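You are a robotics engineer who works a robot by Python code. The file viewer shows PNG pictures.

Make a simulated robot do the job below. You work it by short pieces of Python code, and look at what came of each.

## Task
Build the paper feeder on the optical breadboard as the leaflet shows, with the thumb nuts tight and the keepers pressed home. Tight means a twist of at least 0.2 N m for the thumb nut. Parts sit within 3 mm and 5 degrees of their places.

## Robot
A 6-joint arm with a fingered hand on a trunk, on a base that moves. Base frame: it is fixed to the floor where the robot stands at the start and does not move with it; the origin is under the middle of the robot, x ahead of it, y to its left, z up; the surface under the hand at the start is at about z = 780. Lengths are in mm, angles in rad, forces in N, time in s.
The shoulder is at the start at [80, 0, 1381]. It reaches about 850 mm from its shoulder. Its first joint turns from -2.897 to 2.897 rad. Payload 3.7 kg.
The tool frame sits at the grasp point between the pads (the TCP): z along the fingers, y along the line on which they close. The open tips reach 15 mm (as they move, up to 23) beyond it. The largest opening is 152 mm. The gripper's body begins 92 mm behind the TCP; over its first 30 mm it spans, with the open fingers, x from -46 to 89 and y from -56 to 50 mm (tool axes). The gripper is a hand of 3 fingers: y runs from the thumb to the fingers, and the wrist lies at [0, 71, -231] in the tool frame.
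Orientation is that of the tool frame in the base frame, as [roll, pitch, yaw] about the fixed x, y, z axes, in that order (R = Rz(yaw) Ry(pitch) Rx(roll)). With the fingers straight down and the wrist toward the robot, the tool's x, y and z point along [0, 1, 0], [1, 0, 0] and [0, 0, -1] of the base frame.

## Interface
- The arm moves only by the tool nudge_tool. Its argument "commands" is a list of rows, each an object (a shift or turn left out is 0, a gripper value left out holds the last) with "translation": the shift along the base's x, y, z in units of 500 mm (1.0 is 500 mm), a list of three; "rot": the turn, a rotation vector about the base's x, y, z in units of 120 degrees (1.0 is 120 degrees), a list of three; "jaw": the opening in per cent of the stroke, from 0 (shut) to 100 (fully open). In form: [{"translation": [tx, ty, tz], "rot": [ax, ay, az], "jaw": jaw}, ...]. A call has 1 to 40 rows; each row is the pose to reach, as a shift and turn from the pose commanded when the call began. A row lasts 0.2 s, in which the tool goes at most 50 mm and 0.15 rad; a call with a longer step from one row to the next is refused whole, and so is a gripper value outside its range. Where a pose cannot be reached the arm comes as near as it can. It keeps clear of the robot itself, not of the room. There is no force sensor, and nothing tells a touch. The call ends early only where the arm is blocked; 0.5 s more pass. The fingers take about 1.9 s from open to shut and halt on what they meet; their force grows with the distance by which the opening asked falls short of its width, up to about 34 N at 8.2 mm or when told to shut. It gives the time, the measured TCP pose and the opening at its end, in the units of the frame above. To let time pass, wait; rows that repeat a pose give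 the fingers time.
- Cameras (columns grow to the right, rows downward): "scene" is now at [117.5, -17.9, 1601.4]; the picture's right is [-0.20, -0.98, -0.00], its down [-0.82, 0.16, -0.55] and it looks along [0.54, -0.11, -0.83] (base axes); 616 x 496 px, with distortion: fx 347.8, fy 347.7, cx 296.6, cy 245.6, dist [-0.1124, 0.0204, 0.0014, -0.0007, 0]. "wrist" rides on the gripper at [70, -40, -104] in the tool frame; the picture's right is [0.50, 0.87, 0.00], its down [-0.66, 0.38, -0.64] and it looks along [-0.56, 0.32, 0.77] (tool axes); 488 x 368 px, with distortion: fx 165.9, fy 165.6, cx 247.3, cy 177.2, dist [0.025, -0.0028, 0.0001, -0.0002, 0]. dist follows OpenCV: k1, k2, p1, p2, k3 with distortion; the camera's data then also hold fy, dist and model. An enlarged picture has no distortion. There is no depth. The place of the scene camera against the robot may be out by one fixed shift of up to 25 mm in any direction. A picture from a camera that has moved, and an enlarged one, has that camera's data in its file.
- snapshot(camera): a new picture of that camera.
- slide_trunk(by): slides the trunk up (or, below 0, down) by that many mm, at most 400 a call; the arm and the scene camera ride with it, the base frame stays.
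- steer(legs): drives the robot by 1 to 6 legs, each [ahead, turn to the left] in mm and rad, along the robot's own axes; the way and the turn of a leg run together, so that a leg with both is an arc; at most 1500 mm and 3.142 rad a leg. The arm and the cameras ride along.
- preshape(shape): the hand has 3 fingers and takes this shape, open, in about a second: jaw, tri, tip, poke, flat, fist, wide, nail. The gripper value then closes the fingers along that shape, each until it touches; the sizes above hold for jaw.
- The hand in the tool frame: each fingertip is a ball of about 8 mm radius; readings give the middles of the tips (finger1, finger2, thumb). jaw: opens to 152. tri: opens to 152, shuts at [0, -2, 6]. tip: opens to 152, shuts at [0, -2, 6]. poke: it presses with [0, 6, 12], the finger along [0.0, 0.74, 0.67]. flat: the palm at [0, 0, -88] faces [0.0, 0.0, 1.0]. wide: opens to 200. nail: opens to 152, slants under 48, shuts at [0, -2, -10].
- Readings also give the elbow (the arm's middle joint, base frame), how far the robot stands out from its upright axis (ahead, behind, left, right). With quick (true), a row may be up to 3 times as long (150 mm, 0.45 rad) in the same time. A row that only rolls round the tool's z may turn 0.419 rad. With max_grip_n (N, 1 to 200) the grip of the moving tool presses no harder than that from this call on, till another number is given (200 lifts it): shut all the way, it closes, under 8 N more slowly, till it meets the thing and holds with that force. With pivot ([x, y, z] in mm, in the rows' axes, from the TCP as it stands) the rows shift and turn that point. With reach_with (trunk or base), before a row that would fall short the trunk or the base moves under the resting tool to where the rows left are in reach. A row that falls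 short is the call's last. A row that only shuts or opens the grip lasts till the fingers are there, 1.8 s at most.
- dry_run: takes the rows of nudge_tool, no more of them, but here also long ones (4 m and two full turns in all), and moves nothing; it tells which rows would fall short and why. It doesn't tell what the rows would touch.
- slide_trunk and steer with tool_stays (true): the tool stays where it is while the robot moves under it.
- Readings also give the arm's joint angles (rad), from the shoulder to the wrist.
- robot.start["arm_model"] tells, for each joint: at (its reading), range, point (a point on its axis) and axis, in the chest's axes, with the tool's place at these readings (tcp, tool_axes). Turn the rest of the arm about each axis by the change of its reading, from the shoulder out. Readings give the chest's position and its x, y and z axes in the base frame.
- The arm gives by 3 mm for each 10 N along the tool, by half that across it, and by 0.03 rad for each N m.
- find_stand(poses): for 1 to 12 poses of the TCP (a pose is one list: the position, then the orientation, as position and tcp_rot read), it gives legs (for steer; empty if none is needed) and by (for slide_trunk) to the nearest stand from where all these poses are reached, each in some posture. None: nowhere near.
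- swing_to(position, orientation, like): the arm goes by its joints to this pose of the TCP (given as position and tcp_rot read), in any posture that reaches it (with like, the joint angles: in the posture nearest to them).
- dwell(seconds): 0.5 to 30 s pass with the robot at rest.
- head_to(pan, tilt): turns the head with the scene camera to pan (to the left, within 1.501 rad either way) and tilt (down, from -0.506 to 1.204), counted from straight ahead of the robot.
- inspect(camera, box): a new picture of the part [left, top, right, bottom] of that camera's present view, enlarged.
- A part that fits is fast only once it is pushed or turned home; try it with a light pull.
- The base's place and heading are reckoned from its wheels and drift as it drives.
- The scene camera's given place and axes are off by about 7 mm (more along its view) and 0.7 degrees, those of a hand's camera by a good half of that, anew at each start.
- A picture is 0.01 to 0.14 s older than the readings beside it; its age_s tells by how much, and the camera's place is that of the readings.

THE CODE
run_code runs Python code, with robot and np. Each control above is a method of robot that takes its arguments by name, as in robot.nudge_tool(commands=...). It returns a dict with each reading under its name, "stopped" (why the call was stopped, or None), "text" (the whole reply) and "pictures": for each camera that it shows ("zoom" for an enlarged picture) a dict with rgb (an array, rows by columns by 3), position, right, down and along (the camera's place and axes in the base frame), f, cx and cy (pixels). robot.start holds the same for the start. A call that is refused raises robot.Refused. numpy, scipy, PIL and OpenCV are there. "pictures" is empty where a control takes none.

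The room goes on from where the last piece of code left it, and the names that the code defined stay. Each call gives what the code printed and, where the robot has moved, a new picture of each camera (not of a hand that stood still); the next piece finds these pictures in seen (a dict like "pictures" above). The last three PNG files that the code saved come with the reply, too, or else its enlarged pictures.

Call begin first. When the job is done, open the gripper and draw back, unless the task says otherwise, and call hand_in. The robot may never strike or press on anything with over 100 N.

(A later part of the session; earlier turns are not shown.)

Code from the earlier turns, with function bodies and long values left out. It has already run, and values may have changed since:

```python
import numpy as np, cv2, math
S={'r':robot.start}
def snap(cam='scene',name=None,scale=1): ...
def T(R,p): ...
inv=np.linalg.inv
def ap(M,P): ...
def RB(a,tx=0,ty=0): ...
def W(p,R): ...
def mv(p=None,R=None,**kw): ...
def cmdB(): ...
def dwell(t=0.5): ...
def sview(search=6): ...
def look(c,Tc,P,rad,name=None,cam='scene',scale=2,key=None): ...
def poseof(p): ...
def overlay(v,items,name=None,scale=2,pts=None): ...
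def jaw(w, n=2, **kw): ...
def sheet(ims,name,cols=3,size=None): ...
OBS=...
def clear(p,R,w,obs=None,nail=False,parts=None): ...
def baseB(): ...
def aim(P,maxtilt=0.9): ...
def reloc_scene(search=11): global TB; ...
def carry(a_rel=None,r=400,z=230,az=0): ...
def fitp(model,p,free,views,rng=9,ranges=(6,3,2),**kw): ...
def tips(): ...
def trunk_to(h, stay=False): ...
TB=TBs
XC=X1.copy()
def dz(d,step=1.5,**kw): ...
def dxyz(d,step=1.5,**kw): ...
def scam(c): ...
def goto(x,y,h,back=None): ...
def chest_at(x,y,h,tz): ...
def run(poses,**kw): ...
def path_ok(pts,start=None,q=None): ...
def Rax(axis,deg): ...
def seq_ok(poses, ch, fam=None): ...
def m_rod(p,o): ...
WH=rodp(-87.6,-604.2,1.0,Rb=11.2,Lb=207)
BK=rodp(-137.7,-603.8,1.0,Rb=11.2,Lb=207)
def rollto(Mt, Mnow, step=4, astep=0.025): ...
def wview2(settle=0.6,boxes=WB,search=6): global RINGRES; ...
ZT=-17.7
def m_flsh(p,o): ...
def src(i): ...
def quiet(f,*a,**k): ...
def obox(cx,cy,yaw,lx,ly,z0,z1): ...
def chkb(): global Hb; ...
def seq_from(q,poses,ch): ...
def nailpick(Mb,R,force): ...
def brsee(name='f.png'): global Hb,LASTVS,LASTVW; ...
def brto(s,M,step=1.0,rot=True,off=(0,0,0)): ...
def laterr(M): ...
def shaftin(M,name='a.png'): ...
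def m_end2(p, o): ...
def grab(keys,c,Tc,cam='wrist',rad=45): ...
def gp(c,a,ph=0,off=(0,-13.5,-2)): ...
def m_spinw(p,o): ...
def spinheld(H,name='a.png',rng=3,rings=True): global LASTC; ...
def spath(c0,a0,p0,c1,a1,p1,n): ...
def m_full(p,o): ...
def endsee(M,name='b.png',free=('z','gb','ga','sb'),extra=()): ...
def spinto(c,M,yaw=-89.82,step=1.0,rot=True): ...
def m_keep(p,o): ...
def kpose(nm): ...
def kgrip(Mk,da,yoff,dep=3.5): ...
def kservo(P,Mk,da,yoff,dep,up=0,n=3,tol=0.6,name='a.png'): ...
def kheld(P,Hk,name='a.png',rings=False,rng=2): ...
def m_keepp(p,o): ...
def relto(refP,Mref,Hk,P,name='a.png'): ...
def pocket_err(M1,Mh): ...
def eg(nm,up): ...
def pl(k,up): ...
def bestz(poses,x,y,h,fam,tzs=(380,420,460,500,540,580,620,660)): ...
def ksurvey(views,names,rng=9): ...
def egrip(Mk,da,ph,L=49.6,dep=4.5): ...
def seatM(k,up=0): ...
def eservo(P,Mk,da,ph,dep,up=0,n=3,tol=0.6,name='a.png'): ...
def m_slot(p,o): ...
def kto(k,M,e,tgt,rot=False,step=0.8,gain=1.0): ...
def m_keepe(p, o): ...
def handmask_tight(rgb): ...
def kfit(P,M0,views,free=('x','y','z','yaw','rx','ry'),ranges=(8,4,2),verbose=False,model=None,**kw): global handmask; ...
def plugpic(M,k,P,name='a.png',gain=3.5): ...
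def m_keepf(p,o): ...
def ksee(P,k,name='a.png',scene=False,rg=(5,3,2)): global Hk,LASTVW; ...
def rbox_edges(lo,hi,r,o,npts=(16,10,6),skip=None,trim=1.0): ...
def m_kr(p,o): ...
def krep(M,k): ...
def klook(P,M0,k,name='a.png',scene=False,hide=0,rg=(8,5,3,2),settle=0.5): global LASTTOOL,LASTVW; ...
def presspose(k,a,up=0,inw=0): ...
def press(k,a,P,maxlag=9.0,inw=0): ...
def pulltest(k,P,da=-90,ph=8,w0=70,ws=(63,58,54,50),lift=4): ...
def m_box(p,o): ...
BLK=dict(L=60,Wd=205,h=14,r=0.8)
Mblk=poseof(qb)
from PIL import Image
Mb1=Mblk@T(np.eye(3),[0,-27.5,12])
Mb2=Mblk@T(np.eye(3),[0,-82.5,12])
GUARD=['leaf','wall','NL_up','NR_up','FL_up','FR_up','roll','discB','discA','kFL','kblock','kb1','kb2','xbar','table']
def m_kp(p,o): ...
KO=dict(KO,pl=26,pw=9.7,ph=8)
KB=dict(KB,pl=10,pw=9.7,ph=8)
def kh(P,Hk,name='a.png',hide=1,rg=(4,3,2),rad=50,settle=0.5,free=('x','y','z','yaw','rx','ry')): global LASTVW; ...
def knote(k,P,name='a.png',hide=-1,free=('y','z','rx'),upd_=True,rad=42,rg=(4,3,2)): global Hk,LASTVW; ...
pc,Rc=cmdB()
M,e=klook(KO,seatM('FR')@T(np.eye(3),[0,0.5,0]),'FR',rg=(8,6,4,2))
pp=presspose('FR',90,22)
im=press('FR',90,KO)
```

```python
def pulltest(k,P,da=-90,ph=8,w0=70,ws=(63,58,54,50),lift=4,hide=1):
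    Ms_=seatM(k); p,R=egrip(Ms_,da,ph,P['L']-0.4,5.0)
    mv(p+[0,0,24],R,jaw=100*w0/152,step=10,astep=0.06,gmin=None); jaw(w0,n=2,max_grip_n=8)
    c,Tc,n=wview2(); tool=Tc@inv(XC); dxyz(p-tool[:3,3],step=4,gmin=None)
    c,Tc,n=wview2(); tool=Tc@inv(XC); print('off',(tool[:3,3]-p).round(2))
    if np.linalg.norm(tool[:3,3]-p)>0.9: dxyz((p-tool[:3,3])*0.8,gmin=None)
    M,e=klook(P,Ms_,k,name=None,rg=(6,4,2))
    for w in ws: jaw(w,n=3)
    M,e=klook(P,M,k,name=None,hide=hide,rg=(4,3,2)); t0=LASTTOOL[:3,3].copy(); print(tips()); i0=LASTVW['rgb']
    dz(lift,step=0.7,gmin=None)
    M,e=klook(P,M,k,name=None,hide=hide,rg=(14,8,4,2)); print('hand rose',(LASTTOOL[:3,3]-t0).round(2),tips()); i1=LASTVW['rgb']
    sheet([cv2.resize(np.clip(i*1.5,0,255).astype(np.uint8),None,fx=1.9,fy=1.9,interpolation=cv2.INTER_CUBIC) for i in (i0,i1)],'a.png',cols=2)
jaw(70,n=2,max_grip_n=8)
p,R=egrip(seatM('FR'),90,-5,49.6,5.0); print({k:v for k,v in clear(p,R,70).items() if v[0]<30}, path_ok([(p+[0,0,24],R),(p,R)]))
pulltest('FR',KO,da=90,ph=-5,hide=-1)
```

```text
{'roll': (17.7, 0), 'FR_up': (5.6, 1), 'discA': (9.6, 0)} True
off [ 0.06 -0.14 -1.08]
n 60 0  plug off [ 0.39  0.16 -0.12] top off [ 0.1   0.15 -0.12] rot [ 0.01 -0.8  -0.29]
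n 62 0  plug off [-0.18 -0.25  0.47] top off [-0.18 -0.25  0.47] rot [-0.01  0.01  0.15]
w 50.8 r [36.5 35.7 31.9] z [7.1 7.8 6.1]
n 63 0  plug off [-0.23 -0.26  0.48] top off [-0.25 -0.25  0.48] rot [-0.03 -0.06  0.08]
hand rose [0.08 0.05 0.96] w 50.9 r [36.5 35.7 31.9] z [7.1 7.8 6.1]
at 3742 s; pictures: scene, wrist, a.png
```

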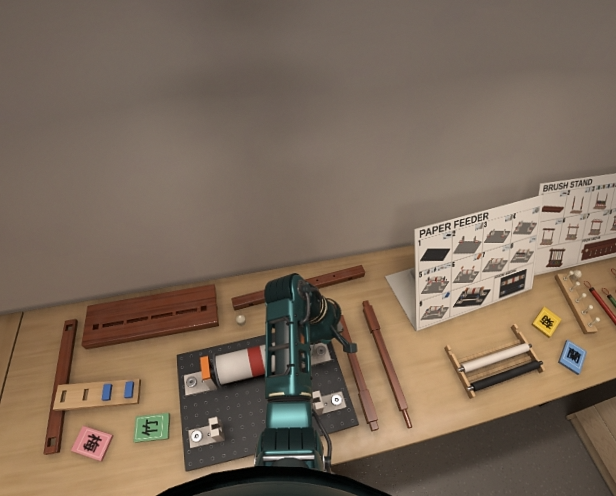

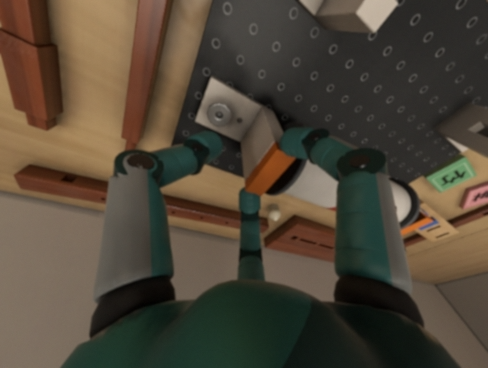

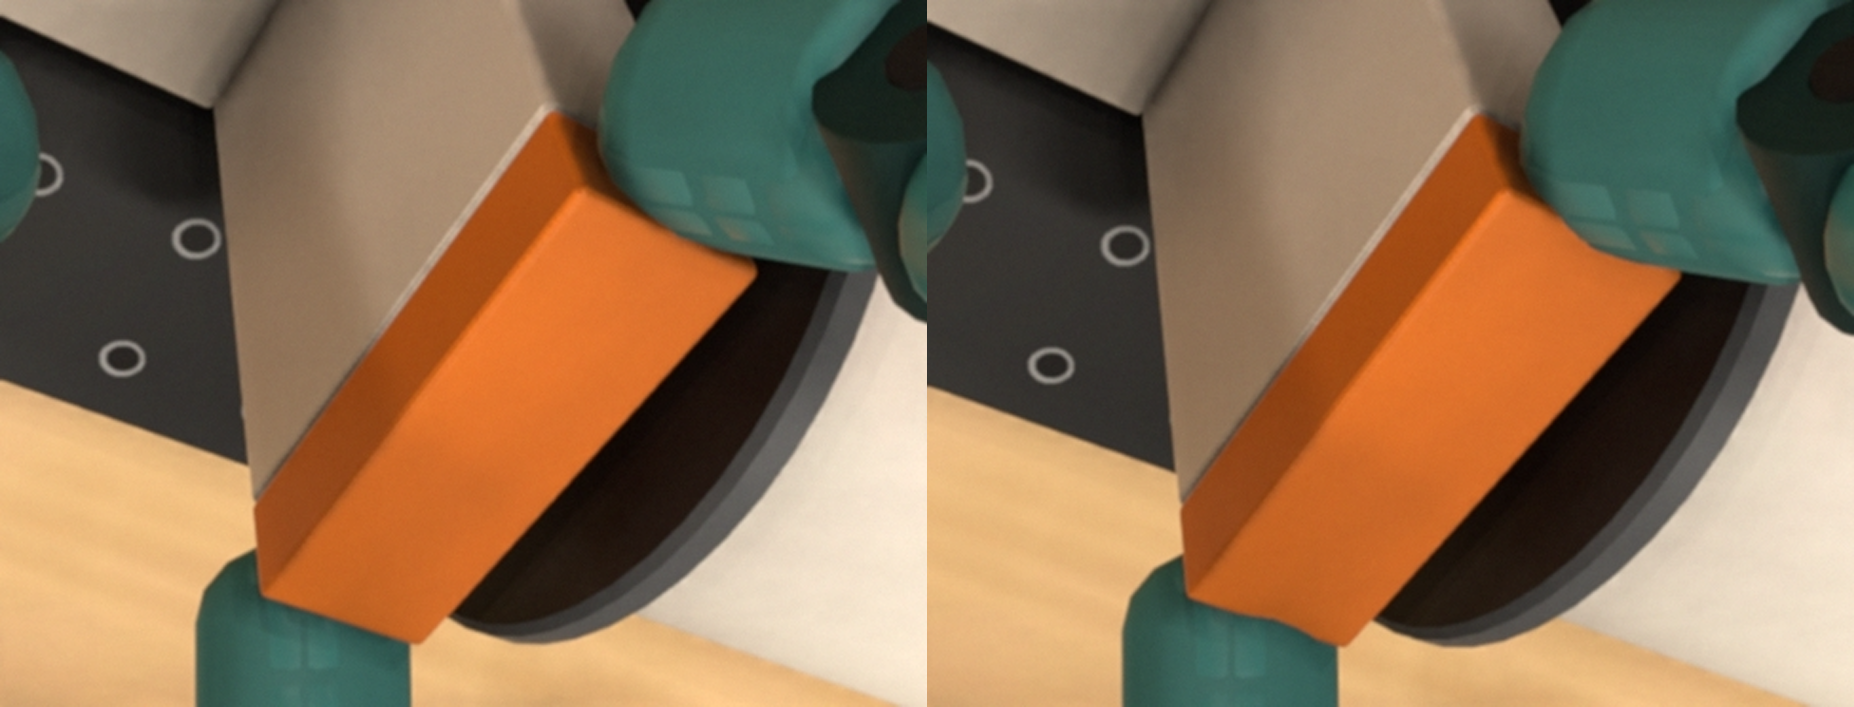

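```python
dz(-3.2,step=1,gmin=None)
for w in (58,64,72): jaw(w,n=2)
M,e=klook(KO,seatM('FR'),'FR',rg=(6,4,2),name=None)
dz(60,step=10,gmin=None)
OBS['kFR']=('b',seatM('FR'),(-25,-9,-12),(25,9,0)); GUARD.append('kFR')
aim([78,400,0]); cs,Ts,ns=sview(); print(ns)
vs_=look(cs,Ts,[78,400,0],150,None)
qb=dict(BLK,M=Mblk,x=0,y=0,z=0,yaw=0,rx=0,ry=0)
overlay(vs_,[(m_kr,qb),(m_kr,dict(KB,M=Mb1,x=0,y=0,z=0,yaw=0,rx=0,ry=0)),(m_kr,dict(KB,M=Mb2,x=0,y=0,z=0,yaw=0,rx=0,ry=0))],'a.png',scale=2)
b=baseB()
for a in (174,-6):
  for ph in (0,10,-10):
    R=RB(a)@Rax([1,0,0],ph)
    print(a,ph,[(tz,round(float(seq_ok([([78,402,90],R),([78,402,3],R),([80,352,-3],R)],chest_at(*b,tz),1)[0]),2)) for tz in (420,460,500,540,580,620,660)])
```

```text
n 60 0  plug off [ 0.41  0.19 -0.14] top off [ 0.13  0.18 -0.14] rot [ 0.02 -0.81 -0.31]
67
174 0 [(420, 0.39), (460, 0.49), (500, 0.37), (540, 0.17), (580, -1.0), (620, -1.0), (660, -1.0)]
174 10 [(420, 0.45), (460, 0.54), (500, 0.44), (540, 0.27), (580, -1.0), (620, -1.0), (660, -1.0)]
174 -10 [(420, 0.36), (460, 0.37), (500, 0.21), (540, -1.0), (580, -1.0), (620, -1.0), (660, -1.0)]
-6 0 [(420, -1.0), (460, -1.0), (500, -1.0), (540, -1.0), (580, -1.0), (620, -1.0), (660, -1.0)]
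-6 10 [(420, -1.0), (460, -1.0), (500, -1.0), (540, -1.0), (580, -1.0), (620, -1.0), (660, -1.0)]
-6 -10 [(420, -1.0), (460, -1.0), (500, -1.0), (540, -1.0), (580, -1.0), (620, -1.0), (660, -1.0)]
at 3751 s; pictures: scene, wrist, a.png
```

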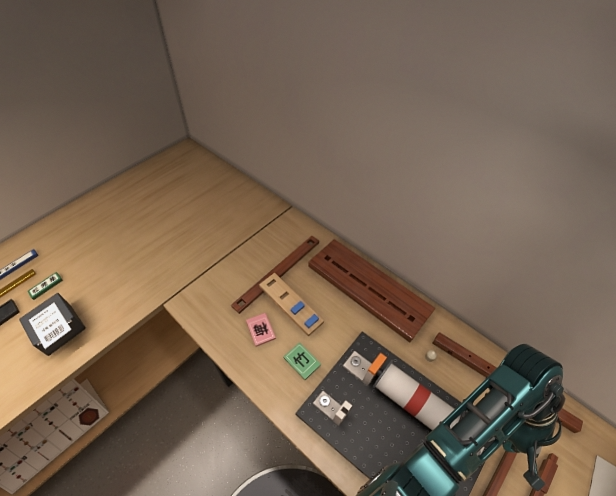

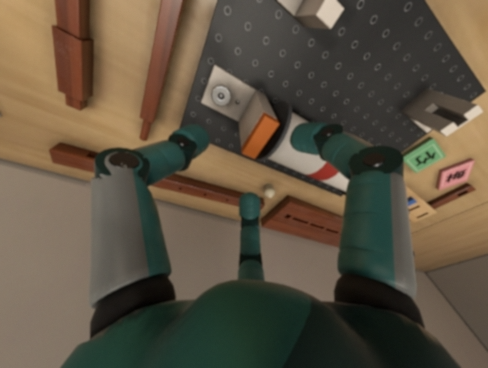

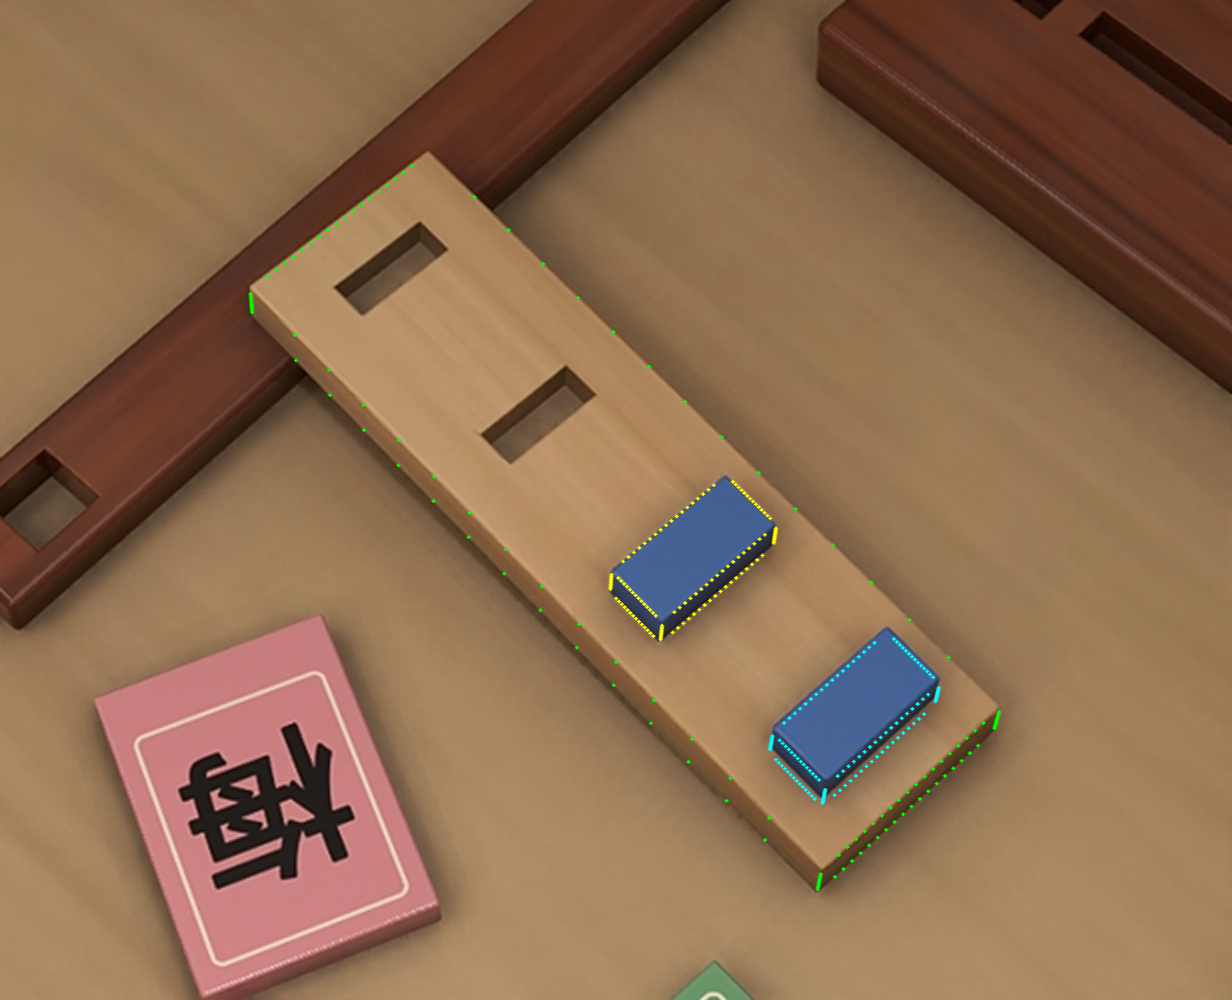

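```python
G=T(RB(180),[-12.3,-5,1.0]); Tg=Mblk@G; pg,Rg=Tg[:3,3],Tg[:3,:3]
Mgoal=T(Rax([0,0,1],-9.1),[80.5,351.8,ZT+15]); Tp=Mgoal@G
print({k:v for k,v in clear(pg,Rg,104).items() if v[0]<30},{k:v for k,v in clear(Tp[:3,3],Tp[:3,:3],100).items() if v[0]<30 and k not in('kblock','kb1','kb2')})
dz(60,step=20)
print(path_ok([([20,40,220],RB(130)),([50,330,190],RB(174))]))
mv([20,40,220],RB(130)); mv([50,330,190],RB(174),jaw=100*104/152)
trunk_to(470,stay=True)
print(path_ok([(pg+[0,0,60],Rg),(pg,Rg),(Tp[:3,3],Tp[:3,:3])]))
mv(pg+[0,0,110],Rg); mv(pg+[0,0,40],Rg,step=20)
c,Tc,n=wview2(); tool=Tc@inv(XC); vw=look(c,Tc,Mblk[:3,3],125,None,'wrist')
q=kfit(BLK,Mblk,[vw],model=m_kr,ranges=(8,5,3),free=('x','y','yaw')); print(n,{k:round(float(q[k]),2) for k in ('x','y','yaw')},(tool[:3,3]-cmdB()[0]).round(1))
overlay(vw,[(m_kr,q)],'a.png')
```

```text
{'table': (3.8, 0), 'xbar': (29.0, 1), 'kblock': (3.8, 1), 'kb1': (22.9, 0), 'kb2': (19.2, 0), 'green': (27.7, 0), 'pink': (21.5, 0)} {'table': (0.8, 0), 'green': (10.7, 0)}
True
True
0 {'x': -1.34, 'y': 0.48, 'yaw': 0.19} [-1.   1.   0.8]
at 3764 s; pictures: scene, wrist, a.png
```

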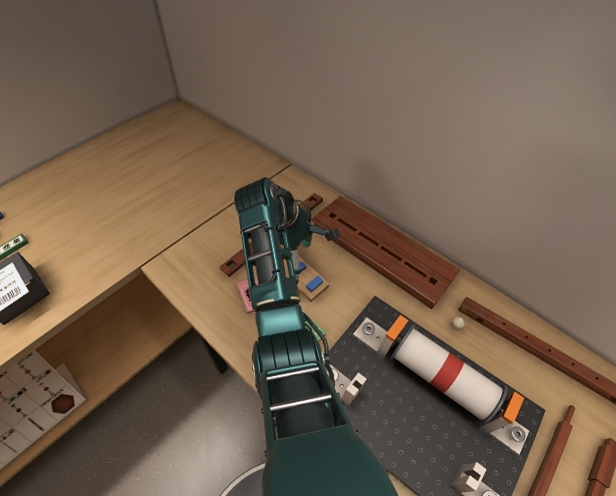

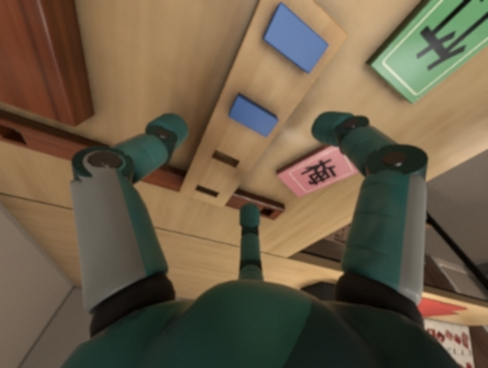

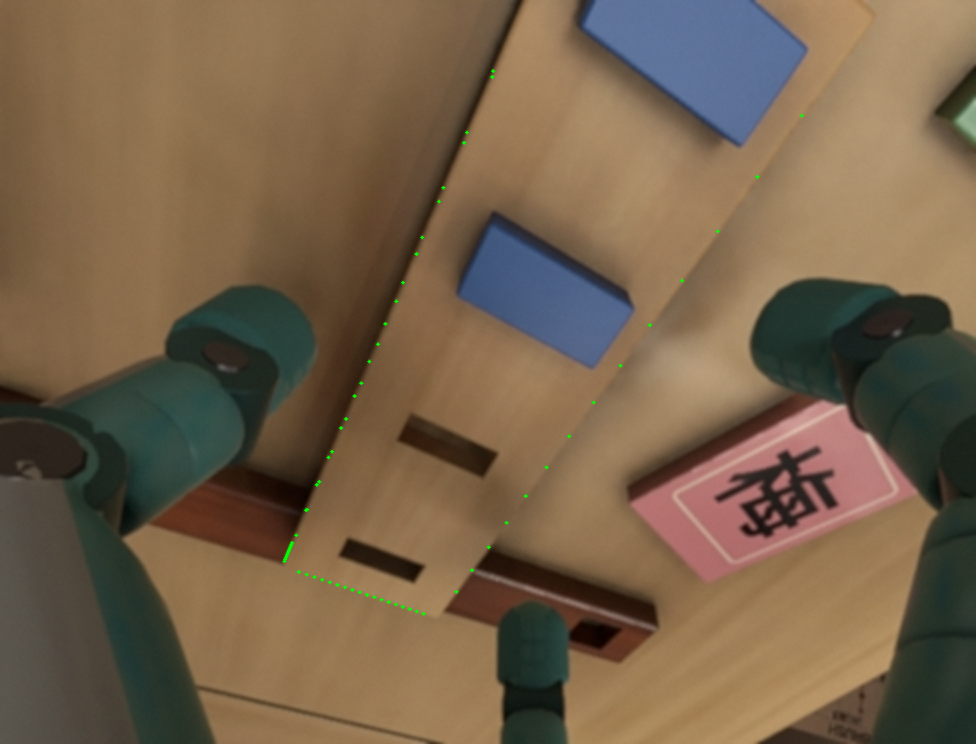

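```python
Mblk=poseof(q); G=T(RB(180),[-12.0,-5,1.8]); Tg=Mblk@G; pg,Rg=Tg[:3,3],Tg[:3,:3]; d0=tool[:3,3]-cmdB()[0]
mv(pg-d0+[0,0,10],Rg,step=8,gmin=None); mv(pg-d0,Rg,step=3,gmin=None)
c,Tc,n=wview2(); tool=Tc@inv(XC); print((tool[:3,3]-pg).round(1))
jaw(92,n=2,max_grip_n=8)
for w in (88,84,80,76): jaw(w,n=3); print(tips())
c,Tc,n=wview2(); tool=Tc@inv(XC); vw=look(c,Tc,Mblk[:3,3],125,None,'wrist')
q=kfit(BLK,Mblk,[vw],model=m_kr,ranges=(12,8,5,3),free=('x','y','yaw')); print(n,{k:round(float(q[k]),2) for k in ('x','y','yaw')},(tool[:3,3]-cmdB()[0]).round(1))
overlay(vw,[(m_kr,q)],'a.png'); print(ap(inv(poseof(q))@tool,np.array(S['r']['fingertips'])).round(1))
```

```text
[ 0.4 -0.8 -0.2]
w 87.8 r [52.  51.8 51.5] z [6.  5.3 5.8]
w 84.3 r [50.7 50.  50.9] z [5.8 6.1 5.6]
w 79.9 r [45.4 46.2 50. ] z [5.9 5.7 5.8]
w 77.8 r [43.4 44.1 50. ] z [5.4 6.1 5.8]
0 {'x': 2.78, 'y': -13.87, 'yaw': -0.17} [-0.7  0.3  0.5]
[[-36.3 -29.4  -3.8]
 [-36.   46.5  -4.6]
 [ 35.5   8.   -4.5]]
at 3773 s; pictures: scene, wrist, a.png
```

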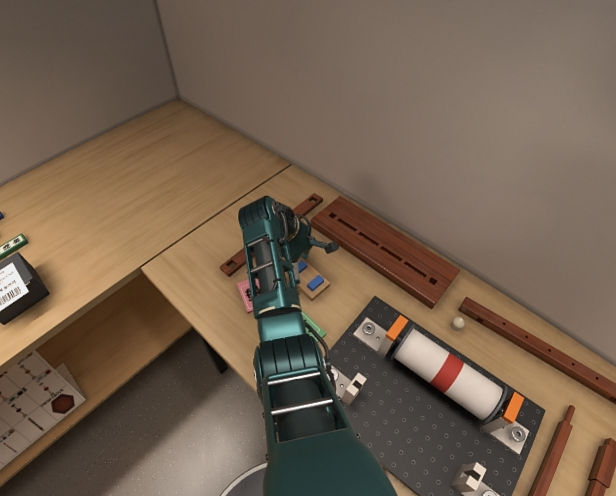

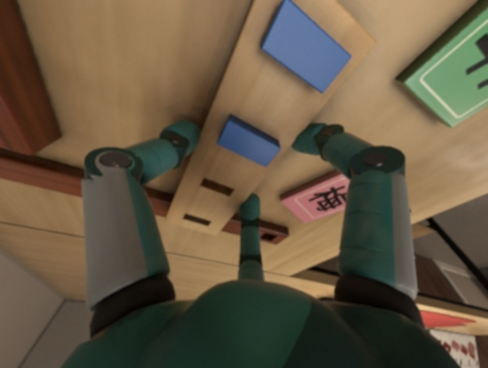

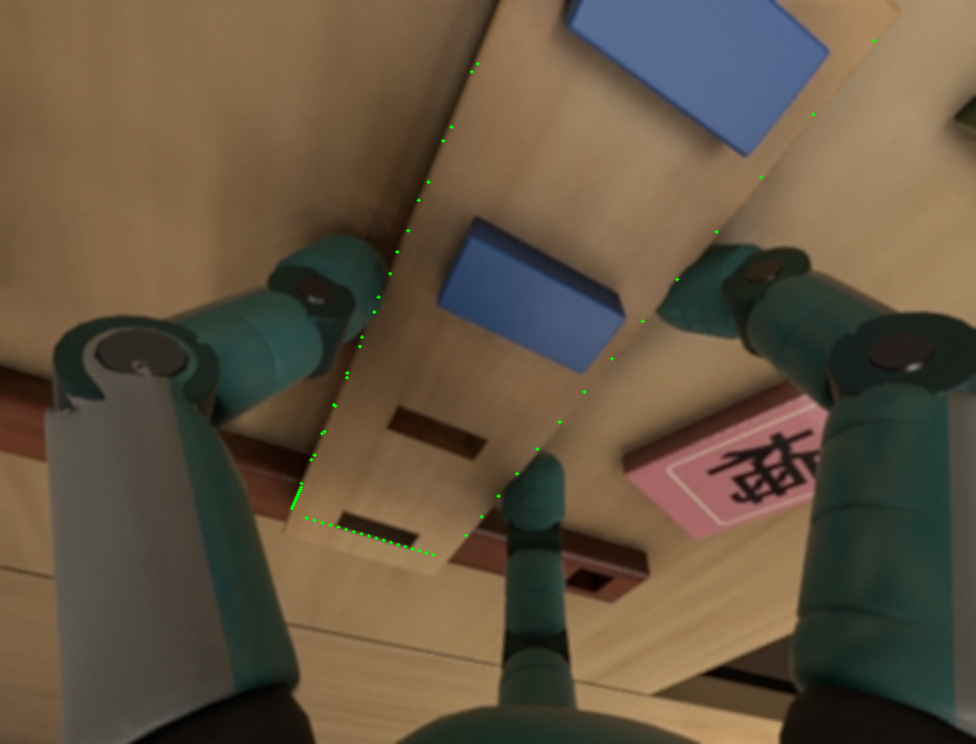

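```python
Mb_=Mblk@T(np.eye(3),[2.7,0,0]); Hb=inv(tool)@Mb_
i0=vw['rgb']
dz(5,step=1,gmin=None)
c,Tc,n=wview2(); tool=Tc@inv(XC); vw=look(c,Tc,(tool@Hb)[:3,3],125,None,'wrist')
q=dict(BLK,M=tool@Hb,x=0,y=0,z=0,yaw=0,rx=0,ry=0)
overlay(vw,[(m_kr,q),(m_kr,dict(KB,M=tool@Hb@T(np.eye(3),[0,-27.5,12]),x=0,y=0,z=0,yaw=0,rx=0,ry=0))],'a.png'); print(tips())
```

```text
w 77.6 r [44.  44.1 50. ] z [5.  6.1 5.8]
at 3776 s; pictures: scene, wrist, a.png
```

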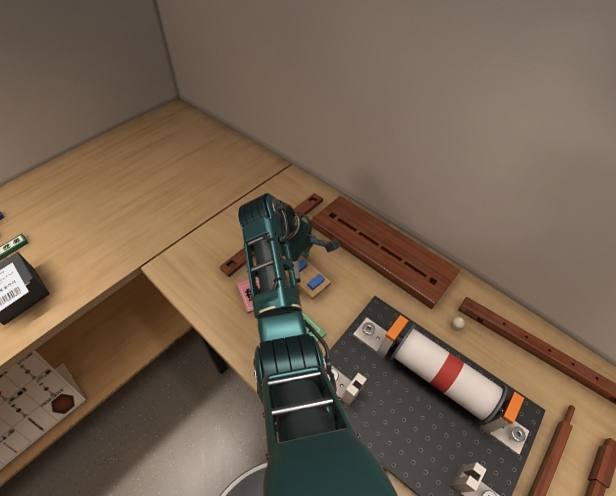

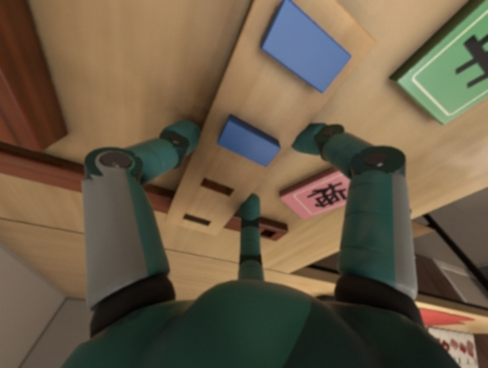

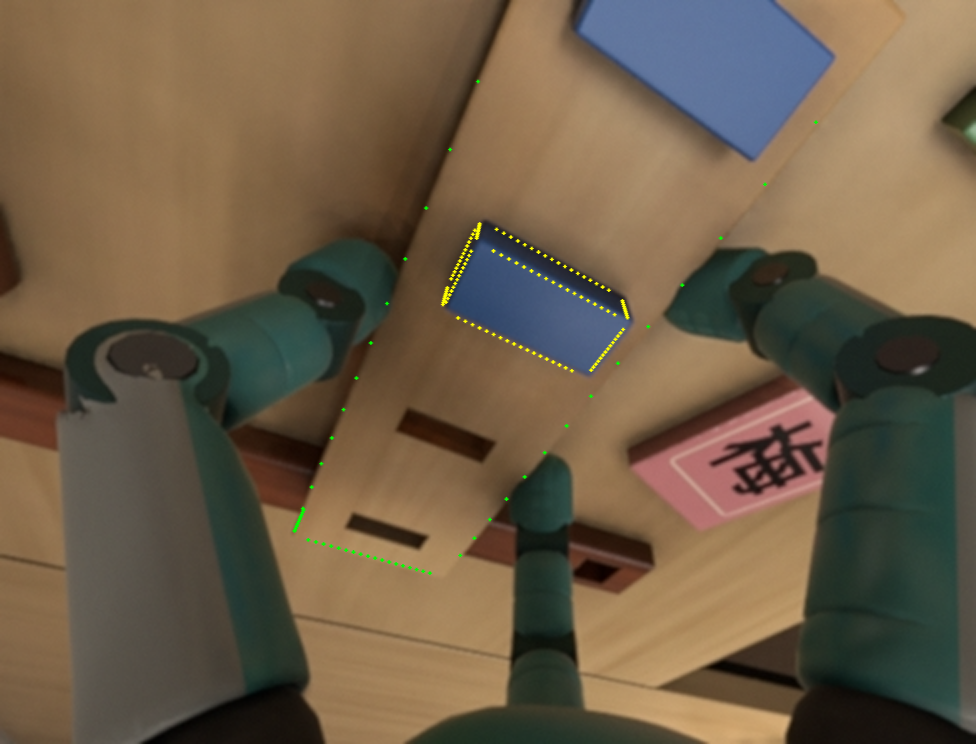

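```python
dxyz([0,-38,0],step=4,gmin=None)
c,Tc,n=wview2(); tool=Tc@inv(XC); Mn=tool@Hb
rollto(T(np.eye(3),[0,0,4])@Mgoal,Mn,step=3,astep=0.015)
c,Tc,n=wview2(); tool=Tc@inv(XC); Mn=tool@Hb; print(n,Mn.round(2))
dz(Mgoal[2,3]-Mn[2,3]-0.4,step=1,gmin=None); dwell(0.5)
for w in (82,88,96,104): jaw(w,n=2)
dz(50,step=8,gmin=None)
c,Tc,n=wview2(); tool=Tc@inv(XC); vw=look(c,Tc,Mgoal[:3,3],125,None,'wrist')
q=kfit(BLK,Mgoal,[vw],model=m_kr,ranges=(8,5,3),free=('x','y','yaw')); print(n,{k:round(float(q[k]),2) for k in ('x','y','yaw')})
overlay(vw,[(m_kr,q)],'a.png')
```

```text
0 [[  0.99   0.15  -0.    80.39]
 [ -0.15   0.99  -0.01 351.69]
 [  0.     0.01   1.     2.53]
 [  0.     0.     0.     1.  ]]
0 {'x': 0.95, 'y': -0.0, 'yaw': 0.25}
at 3789 s; pictures: scene, wrist, a.png
```

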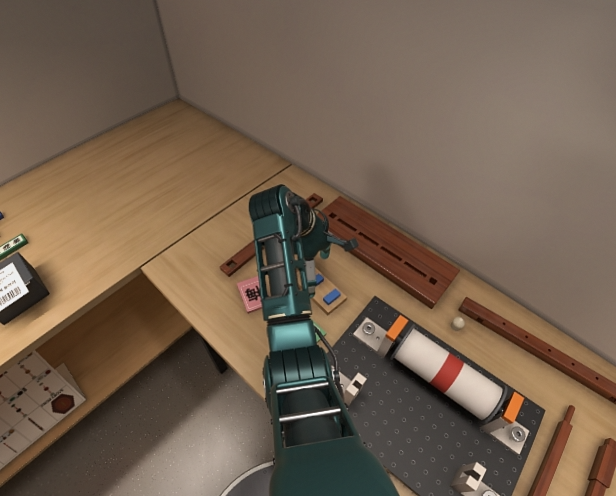

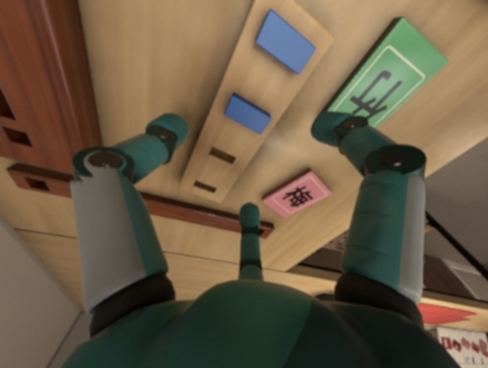

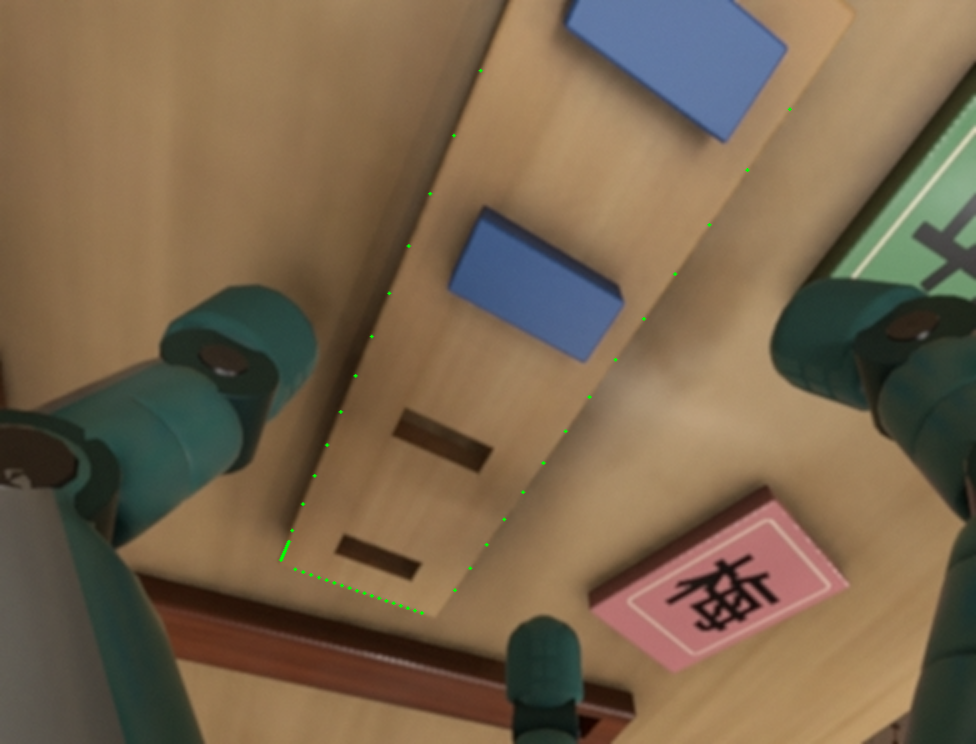

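```python
Mblk=poseof(q); Mb1=Mblk@T(np.eye(3),[0,-27.5,12]); Mb2=Mblk@T(np.eye(3),[0,-82.5,12])
OBS['kblock']=('b',Mblk.copy(),(-30,-102.5,-15),(30,102.5,0)); OBS['kb1']=('b',Mb1,(-19,-9,-12),(19,9,0)); OBS['kb2']=('b',Mb2,(-19,-9,-12),(19,9,0))
mv([60,330,190],RB(172),jaw=40); trunk_to(640,stay=True)
mv(*carry(130,430,230,az=35))
aim([60,-600,120]); c=snap('scene'); Tc=scam(c)
z=look(c,Tc,[75,-540,95],130,'a.png')
print(WH,BK)
```

```text
{'M': array([[   1. ,    0. ,    0. ,  -87.6],
       [   0. ,    0. ,    1. , -604.2],
       [   0. ,   -1. ,    0. ,    1. ],
       [   0. ,    0. ,    0. ,    1. ]]), 'x': 0, 'y': 0, 'z': 0, 'yaw': 0, 'rx': 0, 'ry': 0, 'L': 236, 'r': 5, 'Rb': 11.2, 'Lb': 207} {'M': array([[   1. ,    0. ,    0. , -137.7],
       [   0. ,    0. ,    1. , -603.8],
       [   0. ,   -1. ,    0. ,    1. ],
       [   0. ,    0. ,    0. ,    1. ]]), 'x': 0, 'y': 0, 'z': 0, 'yaw': 0, 'rx': 0, 'ry': 0, 'L': 236, 'r': 5, 'Rb': 11.2, 'Lb': 207}
at 3799 s; pictures: scene, wrist, a.png
```

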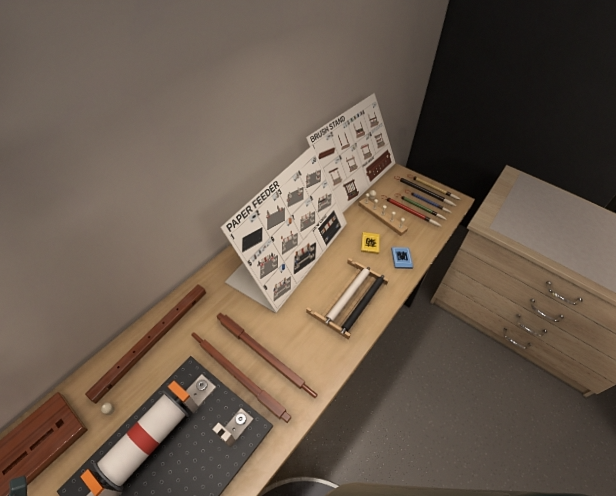

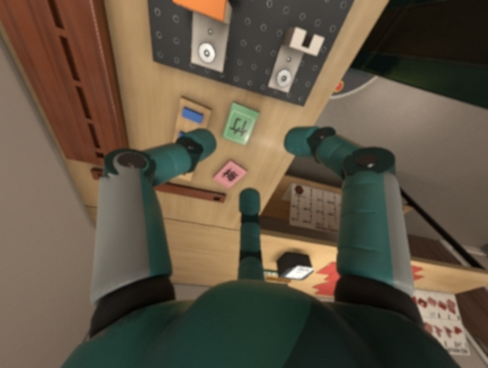

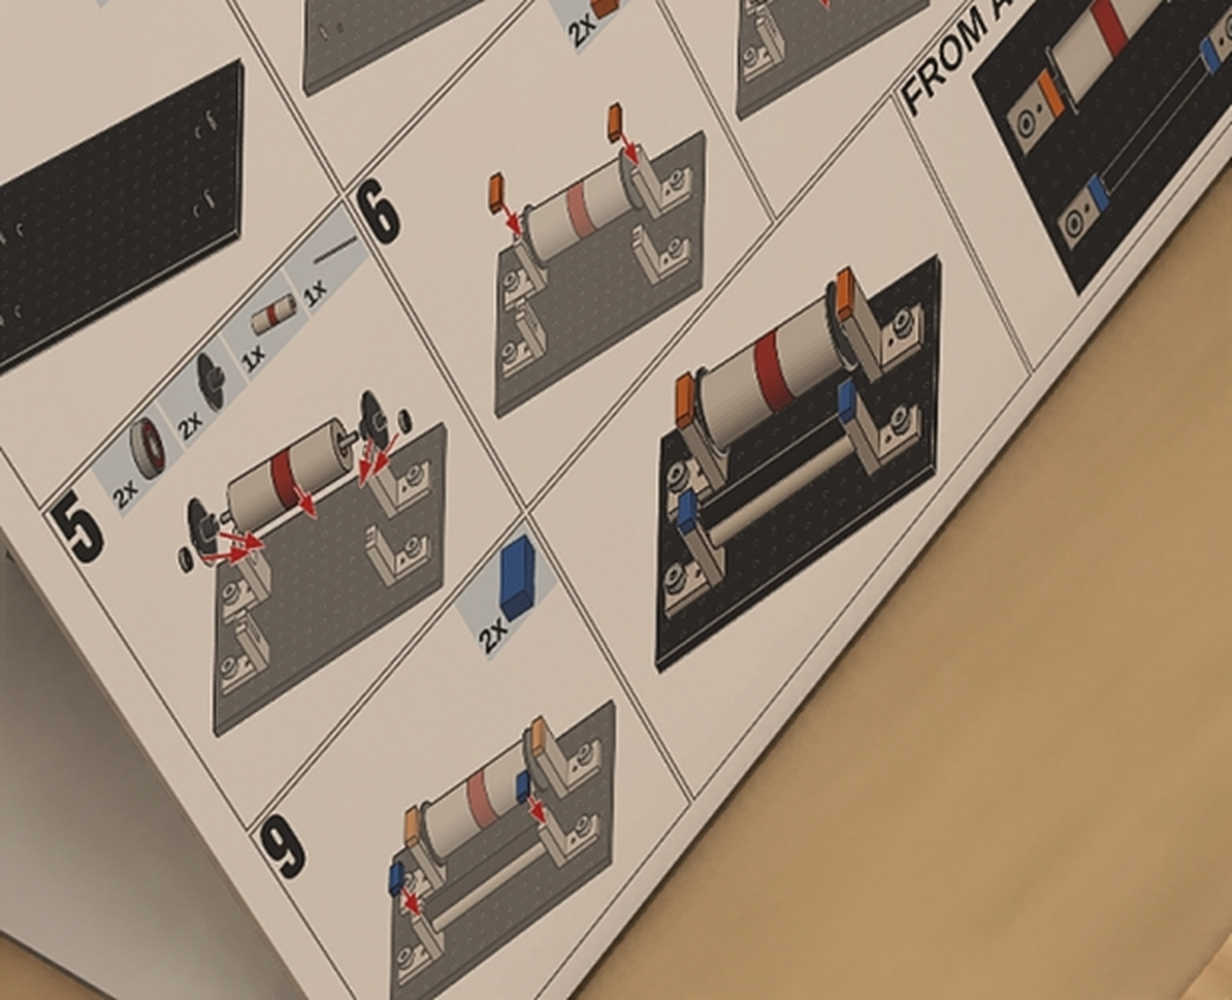

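```python
OFFR=(0,-6.1,4)
print(OBS['rack'])
for ph in (0,15):
    pk=[gp([-87.6,-604,z_],180,ph,OFFR) for z_ in (150,1)]; pk2=[gp([-137.7,-604,z_],180,ph,OFFR) for z_ in (150,1)]
    pl=[gp([-75.2,0,z_],180,ph,OFFR) for z_ in (160,35)]
    for x,y in ((-500,-760),(-540,-760),(-580,-760),(-540,-800),(-580,-820)):
        print(ph,(x,y),bestz(pk,x,y,0,1),bestz(pk2,x,y,0,1))
    for x,y in ((-450,-170),(-490,-170),(-530,-170),(-490,-220),(-530,-220)):
        print(ph,(x,y),'place',bestz(pl,x,y,0,1))
```

```text
('b', array([[1., 0., 0., 0.],
       [0., 1., 0., 0.],
       [0., 0., 1., 0.],
       [0., 0., 0., 1.]]), (-165, -725, -17.0), (-15, -484, 20))
0 (-500, -760) (0.34, 660) (0.23, 540)
0 (-540, -760) (0.38, 660) (0.32, 660)
0 (-580, -760) (0.34, 660) (0.39, 660)
0 (-540, -800) (0.48, 660) (0.38, 660)
0 (-580, -820) (0.43, 620) (0.52, 660)
0 (-450, -170) place (0.28, 580)
0 (-490, -170) place (0.37, 660)
0 (-530, -170) place (0.39, 660)
0 (-490, -220) place (0.46, 660)
0 (-530, -220) place (0.51, 660)
15 (-500, -760) (0.22, 500) (0.11, 500)
15 (-540, -760) (0.3, 660) (0.19, 500)
15 (-580, -760) (0.4, 660) (0.28, 500)
15 (-540, -800) (0.37, 660) (0.27, 500)
15 (-580, -820) (0.5, 620) (0.39, 500)
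15 (-450, -170) place (0.16, 540)
15 (-490, -170) place (0.24, 540)
15 (-530, -170) place (0.34, 540)
15 (-490, -220) place (0.35, 500)
15 (-530, -220) place (0.43, 540)
at 3799 s; pictures: none, as the robot has not moved
```

```python
mv(*carry(140,400,260,az=0)); trunk_to(660,stay=True)
r=goto(-560,-800,0,back=True); print(r['stopped'],baseB())
reloc_scene()
aim([-110,-604,0]); c=snap('scene'); Tc=scam(c); vs_=look(c,Tc,[-110,-604,0],150,None)
overlay(vs_,[(m_rod,WH),(m_rod,BK)],'a.png')
```

```text
legs [[0.0, 1.36], [-820.0, 0.0], [0.0, -1.36]] gap 58
None [-546.887 -791.945   -1.353]
reloc scene 89 0.006 [-4.516  1.178  1.449  0.    -0.    -0.009]
base [-535.273 -797.931   -0.842]
at 3820 s; pictures: scene, wrist, loc.png, a.png
```

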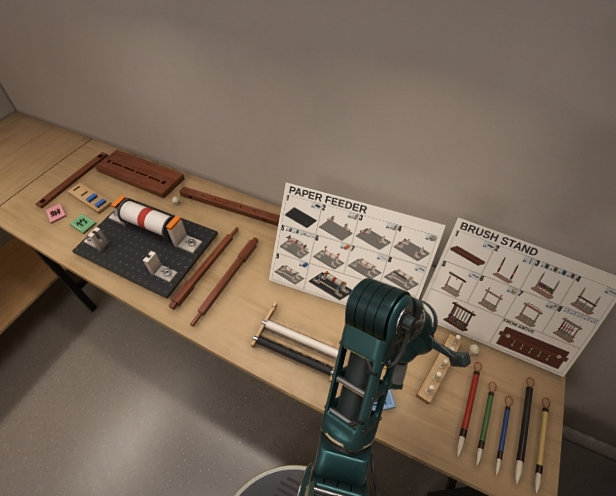

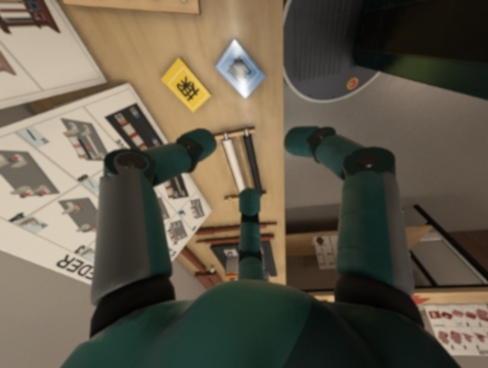

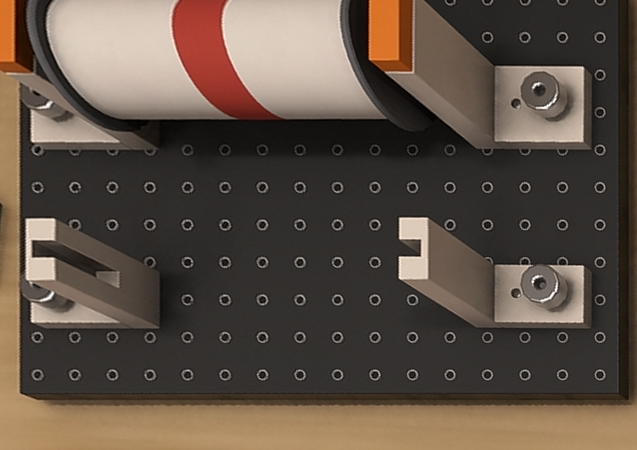

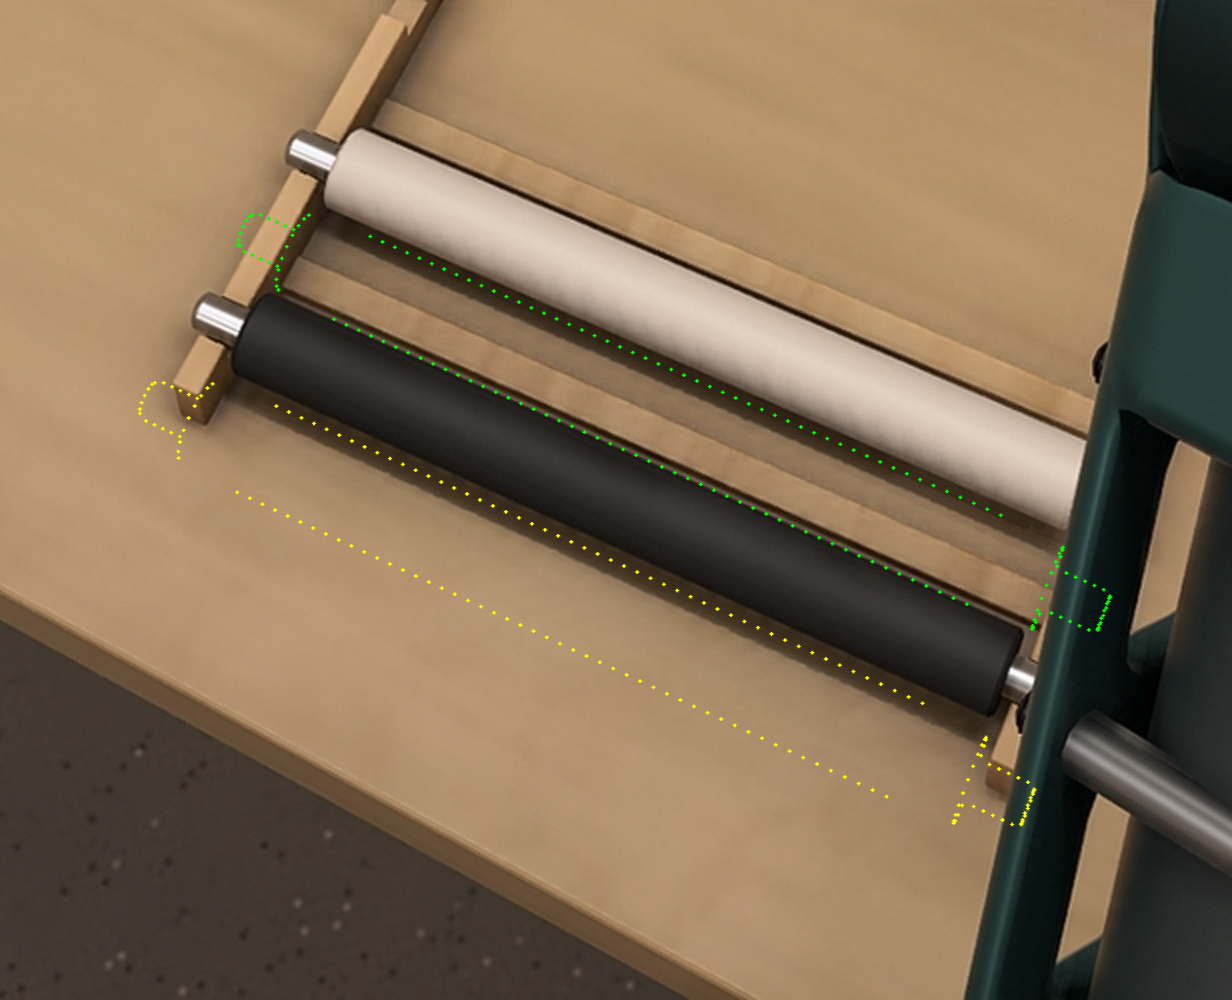

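```python
TB=TB@T(np.eye(3),[25,0,0])
reloc_scene(search=6)
aim([-110,-604,0]); c=snap('scene'); Tc=scam(c); vs_=look(c,Tc,[-110,-604,0],150,None)
overlay(vs_,[(m_rod,WH),(m_rod,BK)],'a.png')
```

```text
reloc scene 97 0.006 [ 0.005  0.07   1.376  0.    -0.    -0.   ]
base [-560.268 -798.008   -0.841]
at 3823 s; pictures: scene, wrist, loc.png, a.png
```

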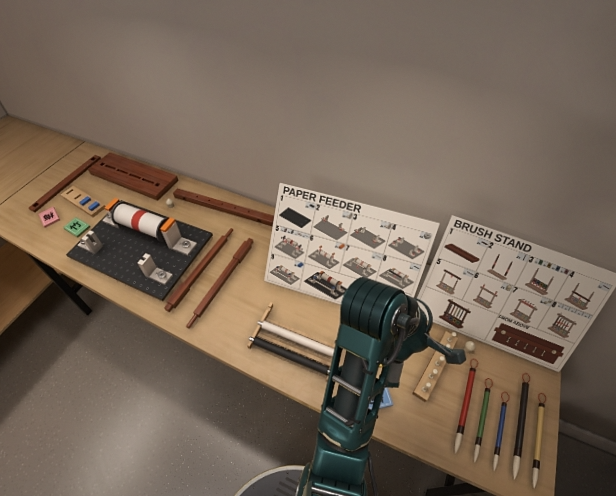

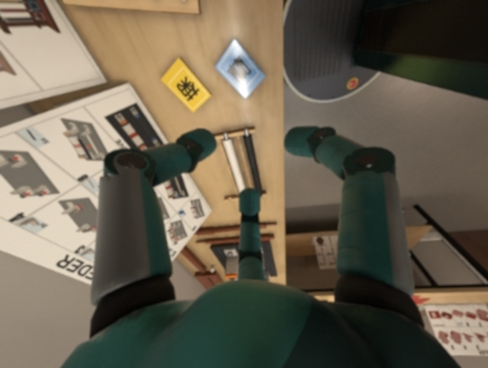

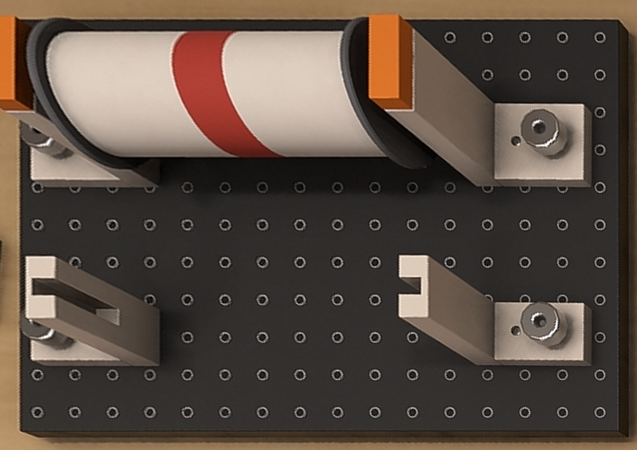

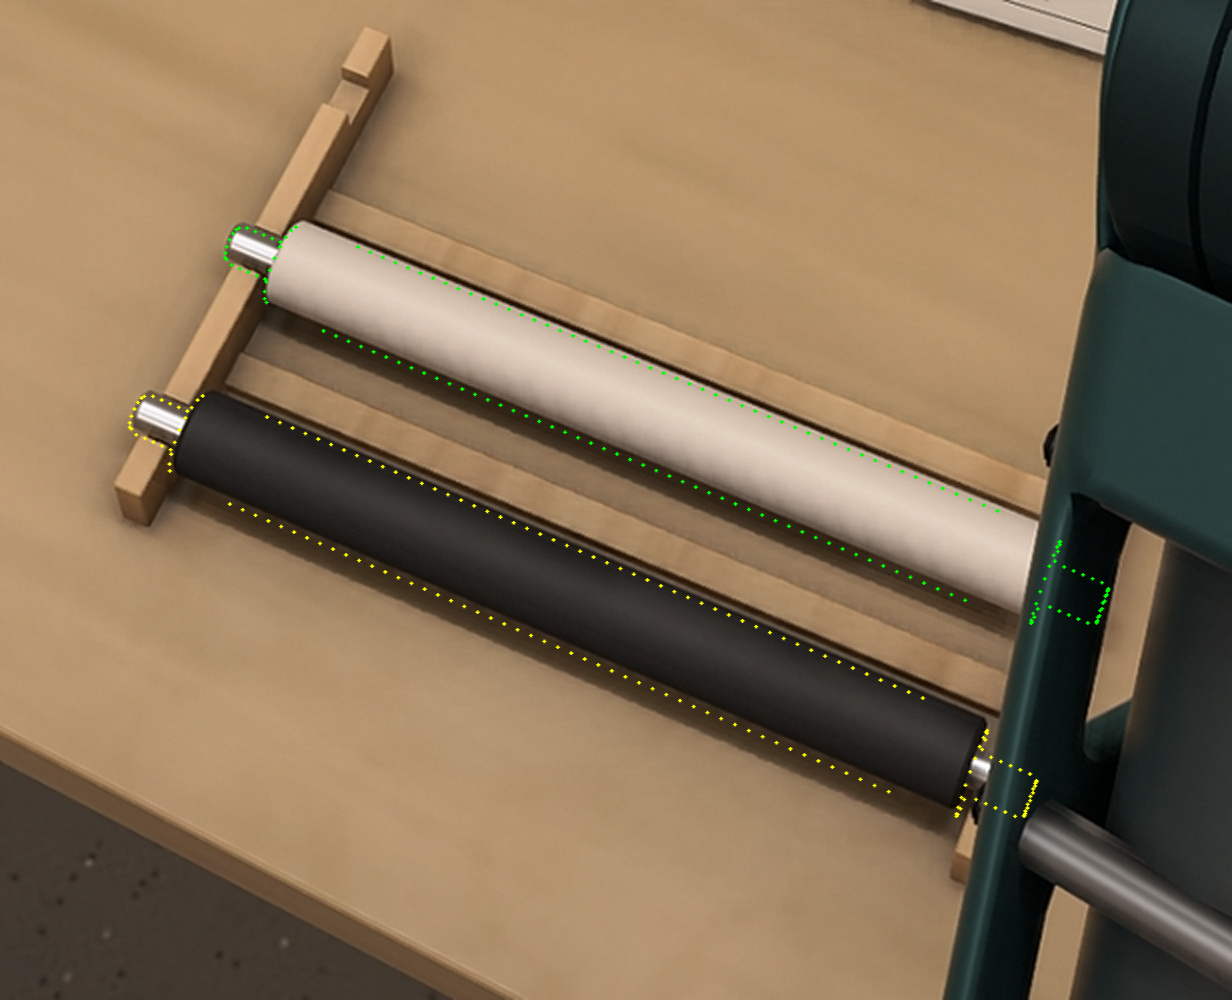

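```python
mv(*carry(140,400,260,az=-22))
aim([-110,-604,0]); dwell(0.5); c=snap('scene'); Tc=scam(c); vs_=look(c,Tc,[-110,-604,0],150,None)
WH=fitp(m_rod,dict(WH),['x','z','ry','L','Lb','Rb'],[vs_],rng=6); BK=fitp(m_rod,dict(BK),['x','z','ry','L','Lb','Rb'],[vs_],rng=6)
for q in (WH,BK): print({k:round(float(v),2) for k,v in q.items() if k!='M'},poseof(q)[:3,3].round(1))
overlay(vs_,[(m_rod,WH),(m_rod,BK)],'a.png')
z=look(c,Tc,[105,-760,120],120,'b.png')
```

```text
fit n [169] med 0.05 x=1.49(0.03) z=0.74(0.07) ry=-0.16(0.03) L=233.18(0.26) Lb=205.97(0.15) Rb=10.94(0.02)
fit n [149] med 0.19 x=-5.70(0.10) z=-0.54(0.14) ry=-0.16(0.04) L=233.17(0.39) Lb=205.32(0.31) Rb=11.38(0.09)
{'x': 1.49, 'y': 0.0, 'z': 0.74, 'yaw': 0.0, 'rx': 0.0, 'ry': -0.16, 'L': 233.18, 'r': 5.0, 'Rb': 10.94, 'Lb': 205.97} [ -86.1 -603.5    1. ]
{'x': -5.7, 'y': -3.0, 'z': -0.54, 'yaw': 0.0, 'rx': 0.0, 'ry': -0.16, 'L': 233.17, 'r': 5.0, 'Rb': 11.38, 'Lb': 205.32} [-143.4 -604.3    4. ]
at 3827 s; pictures: scene, wrist, a.png, b.png
```

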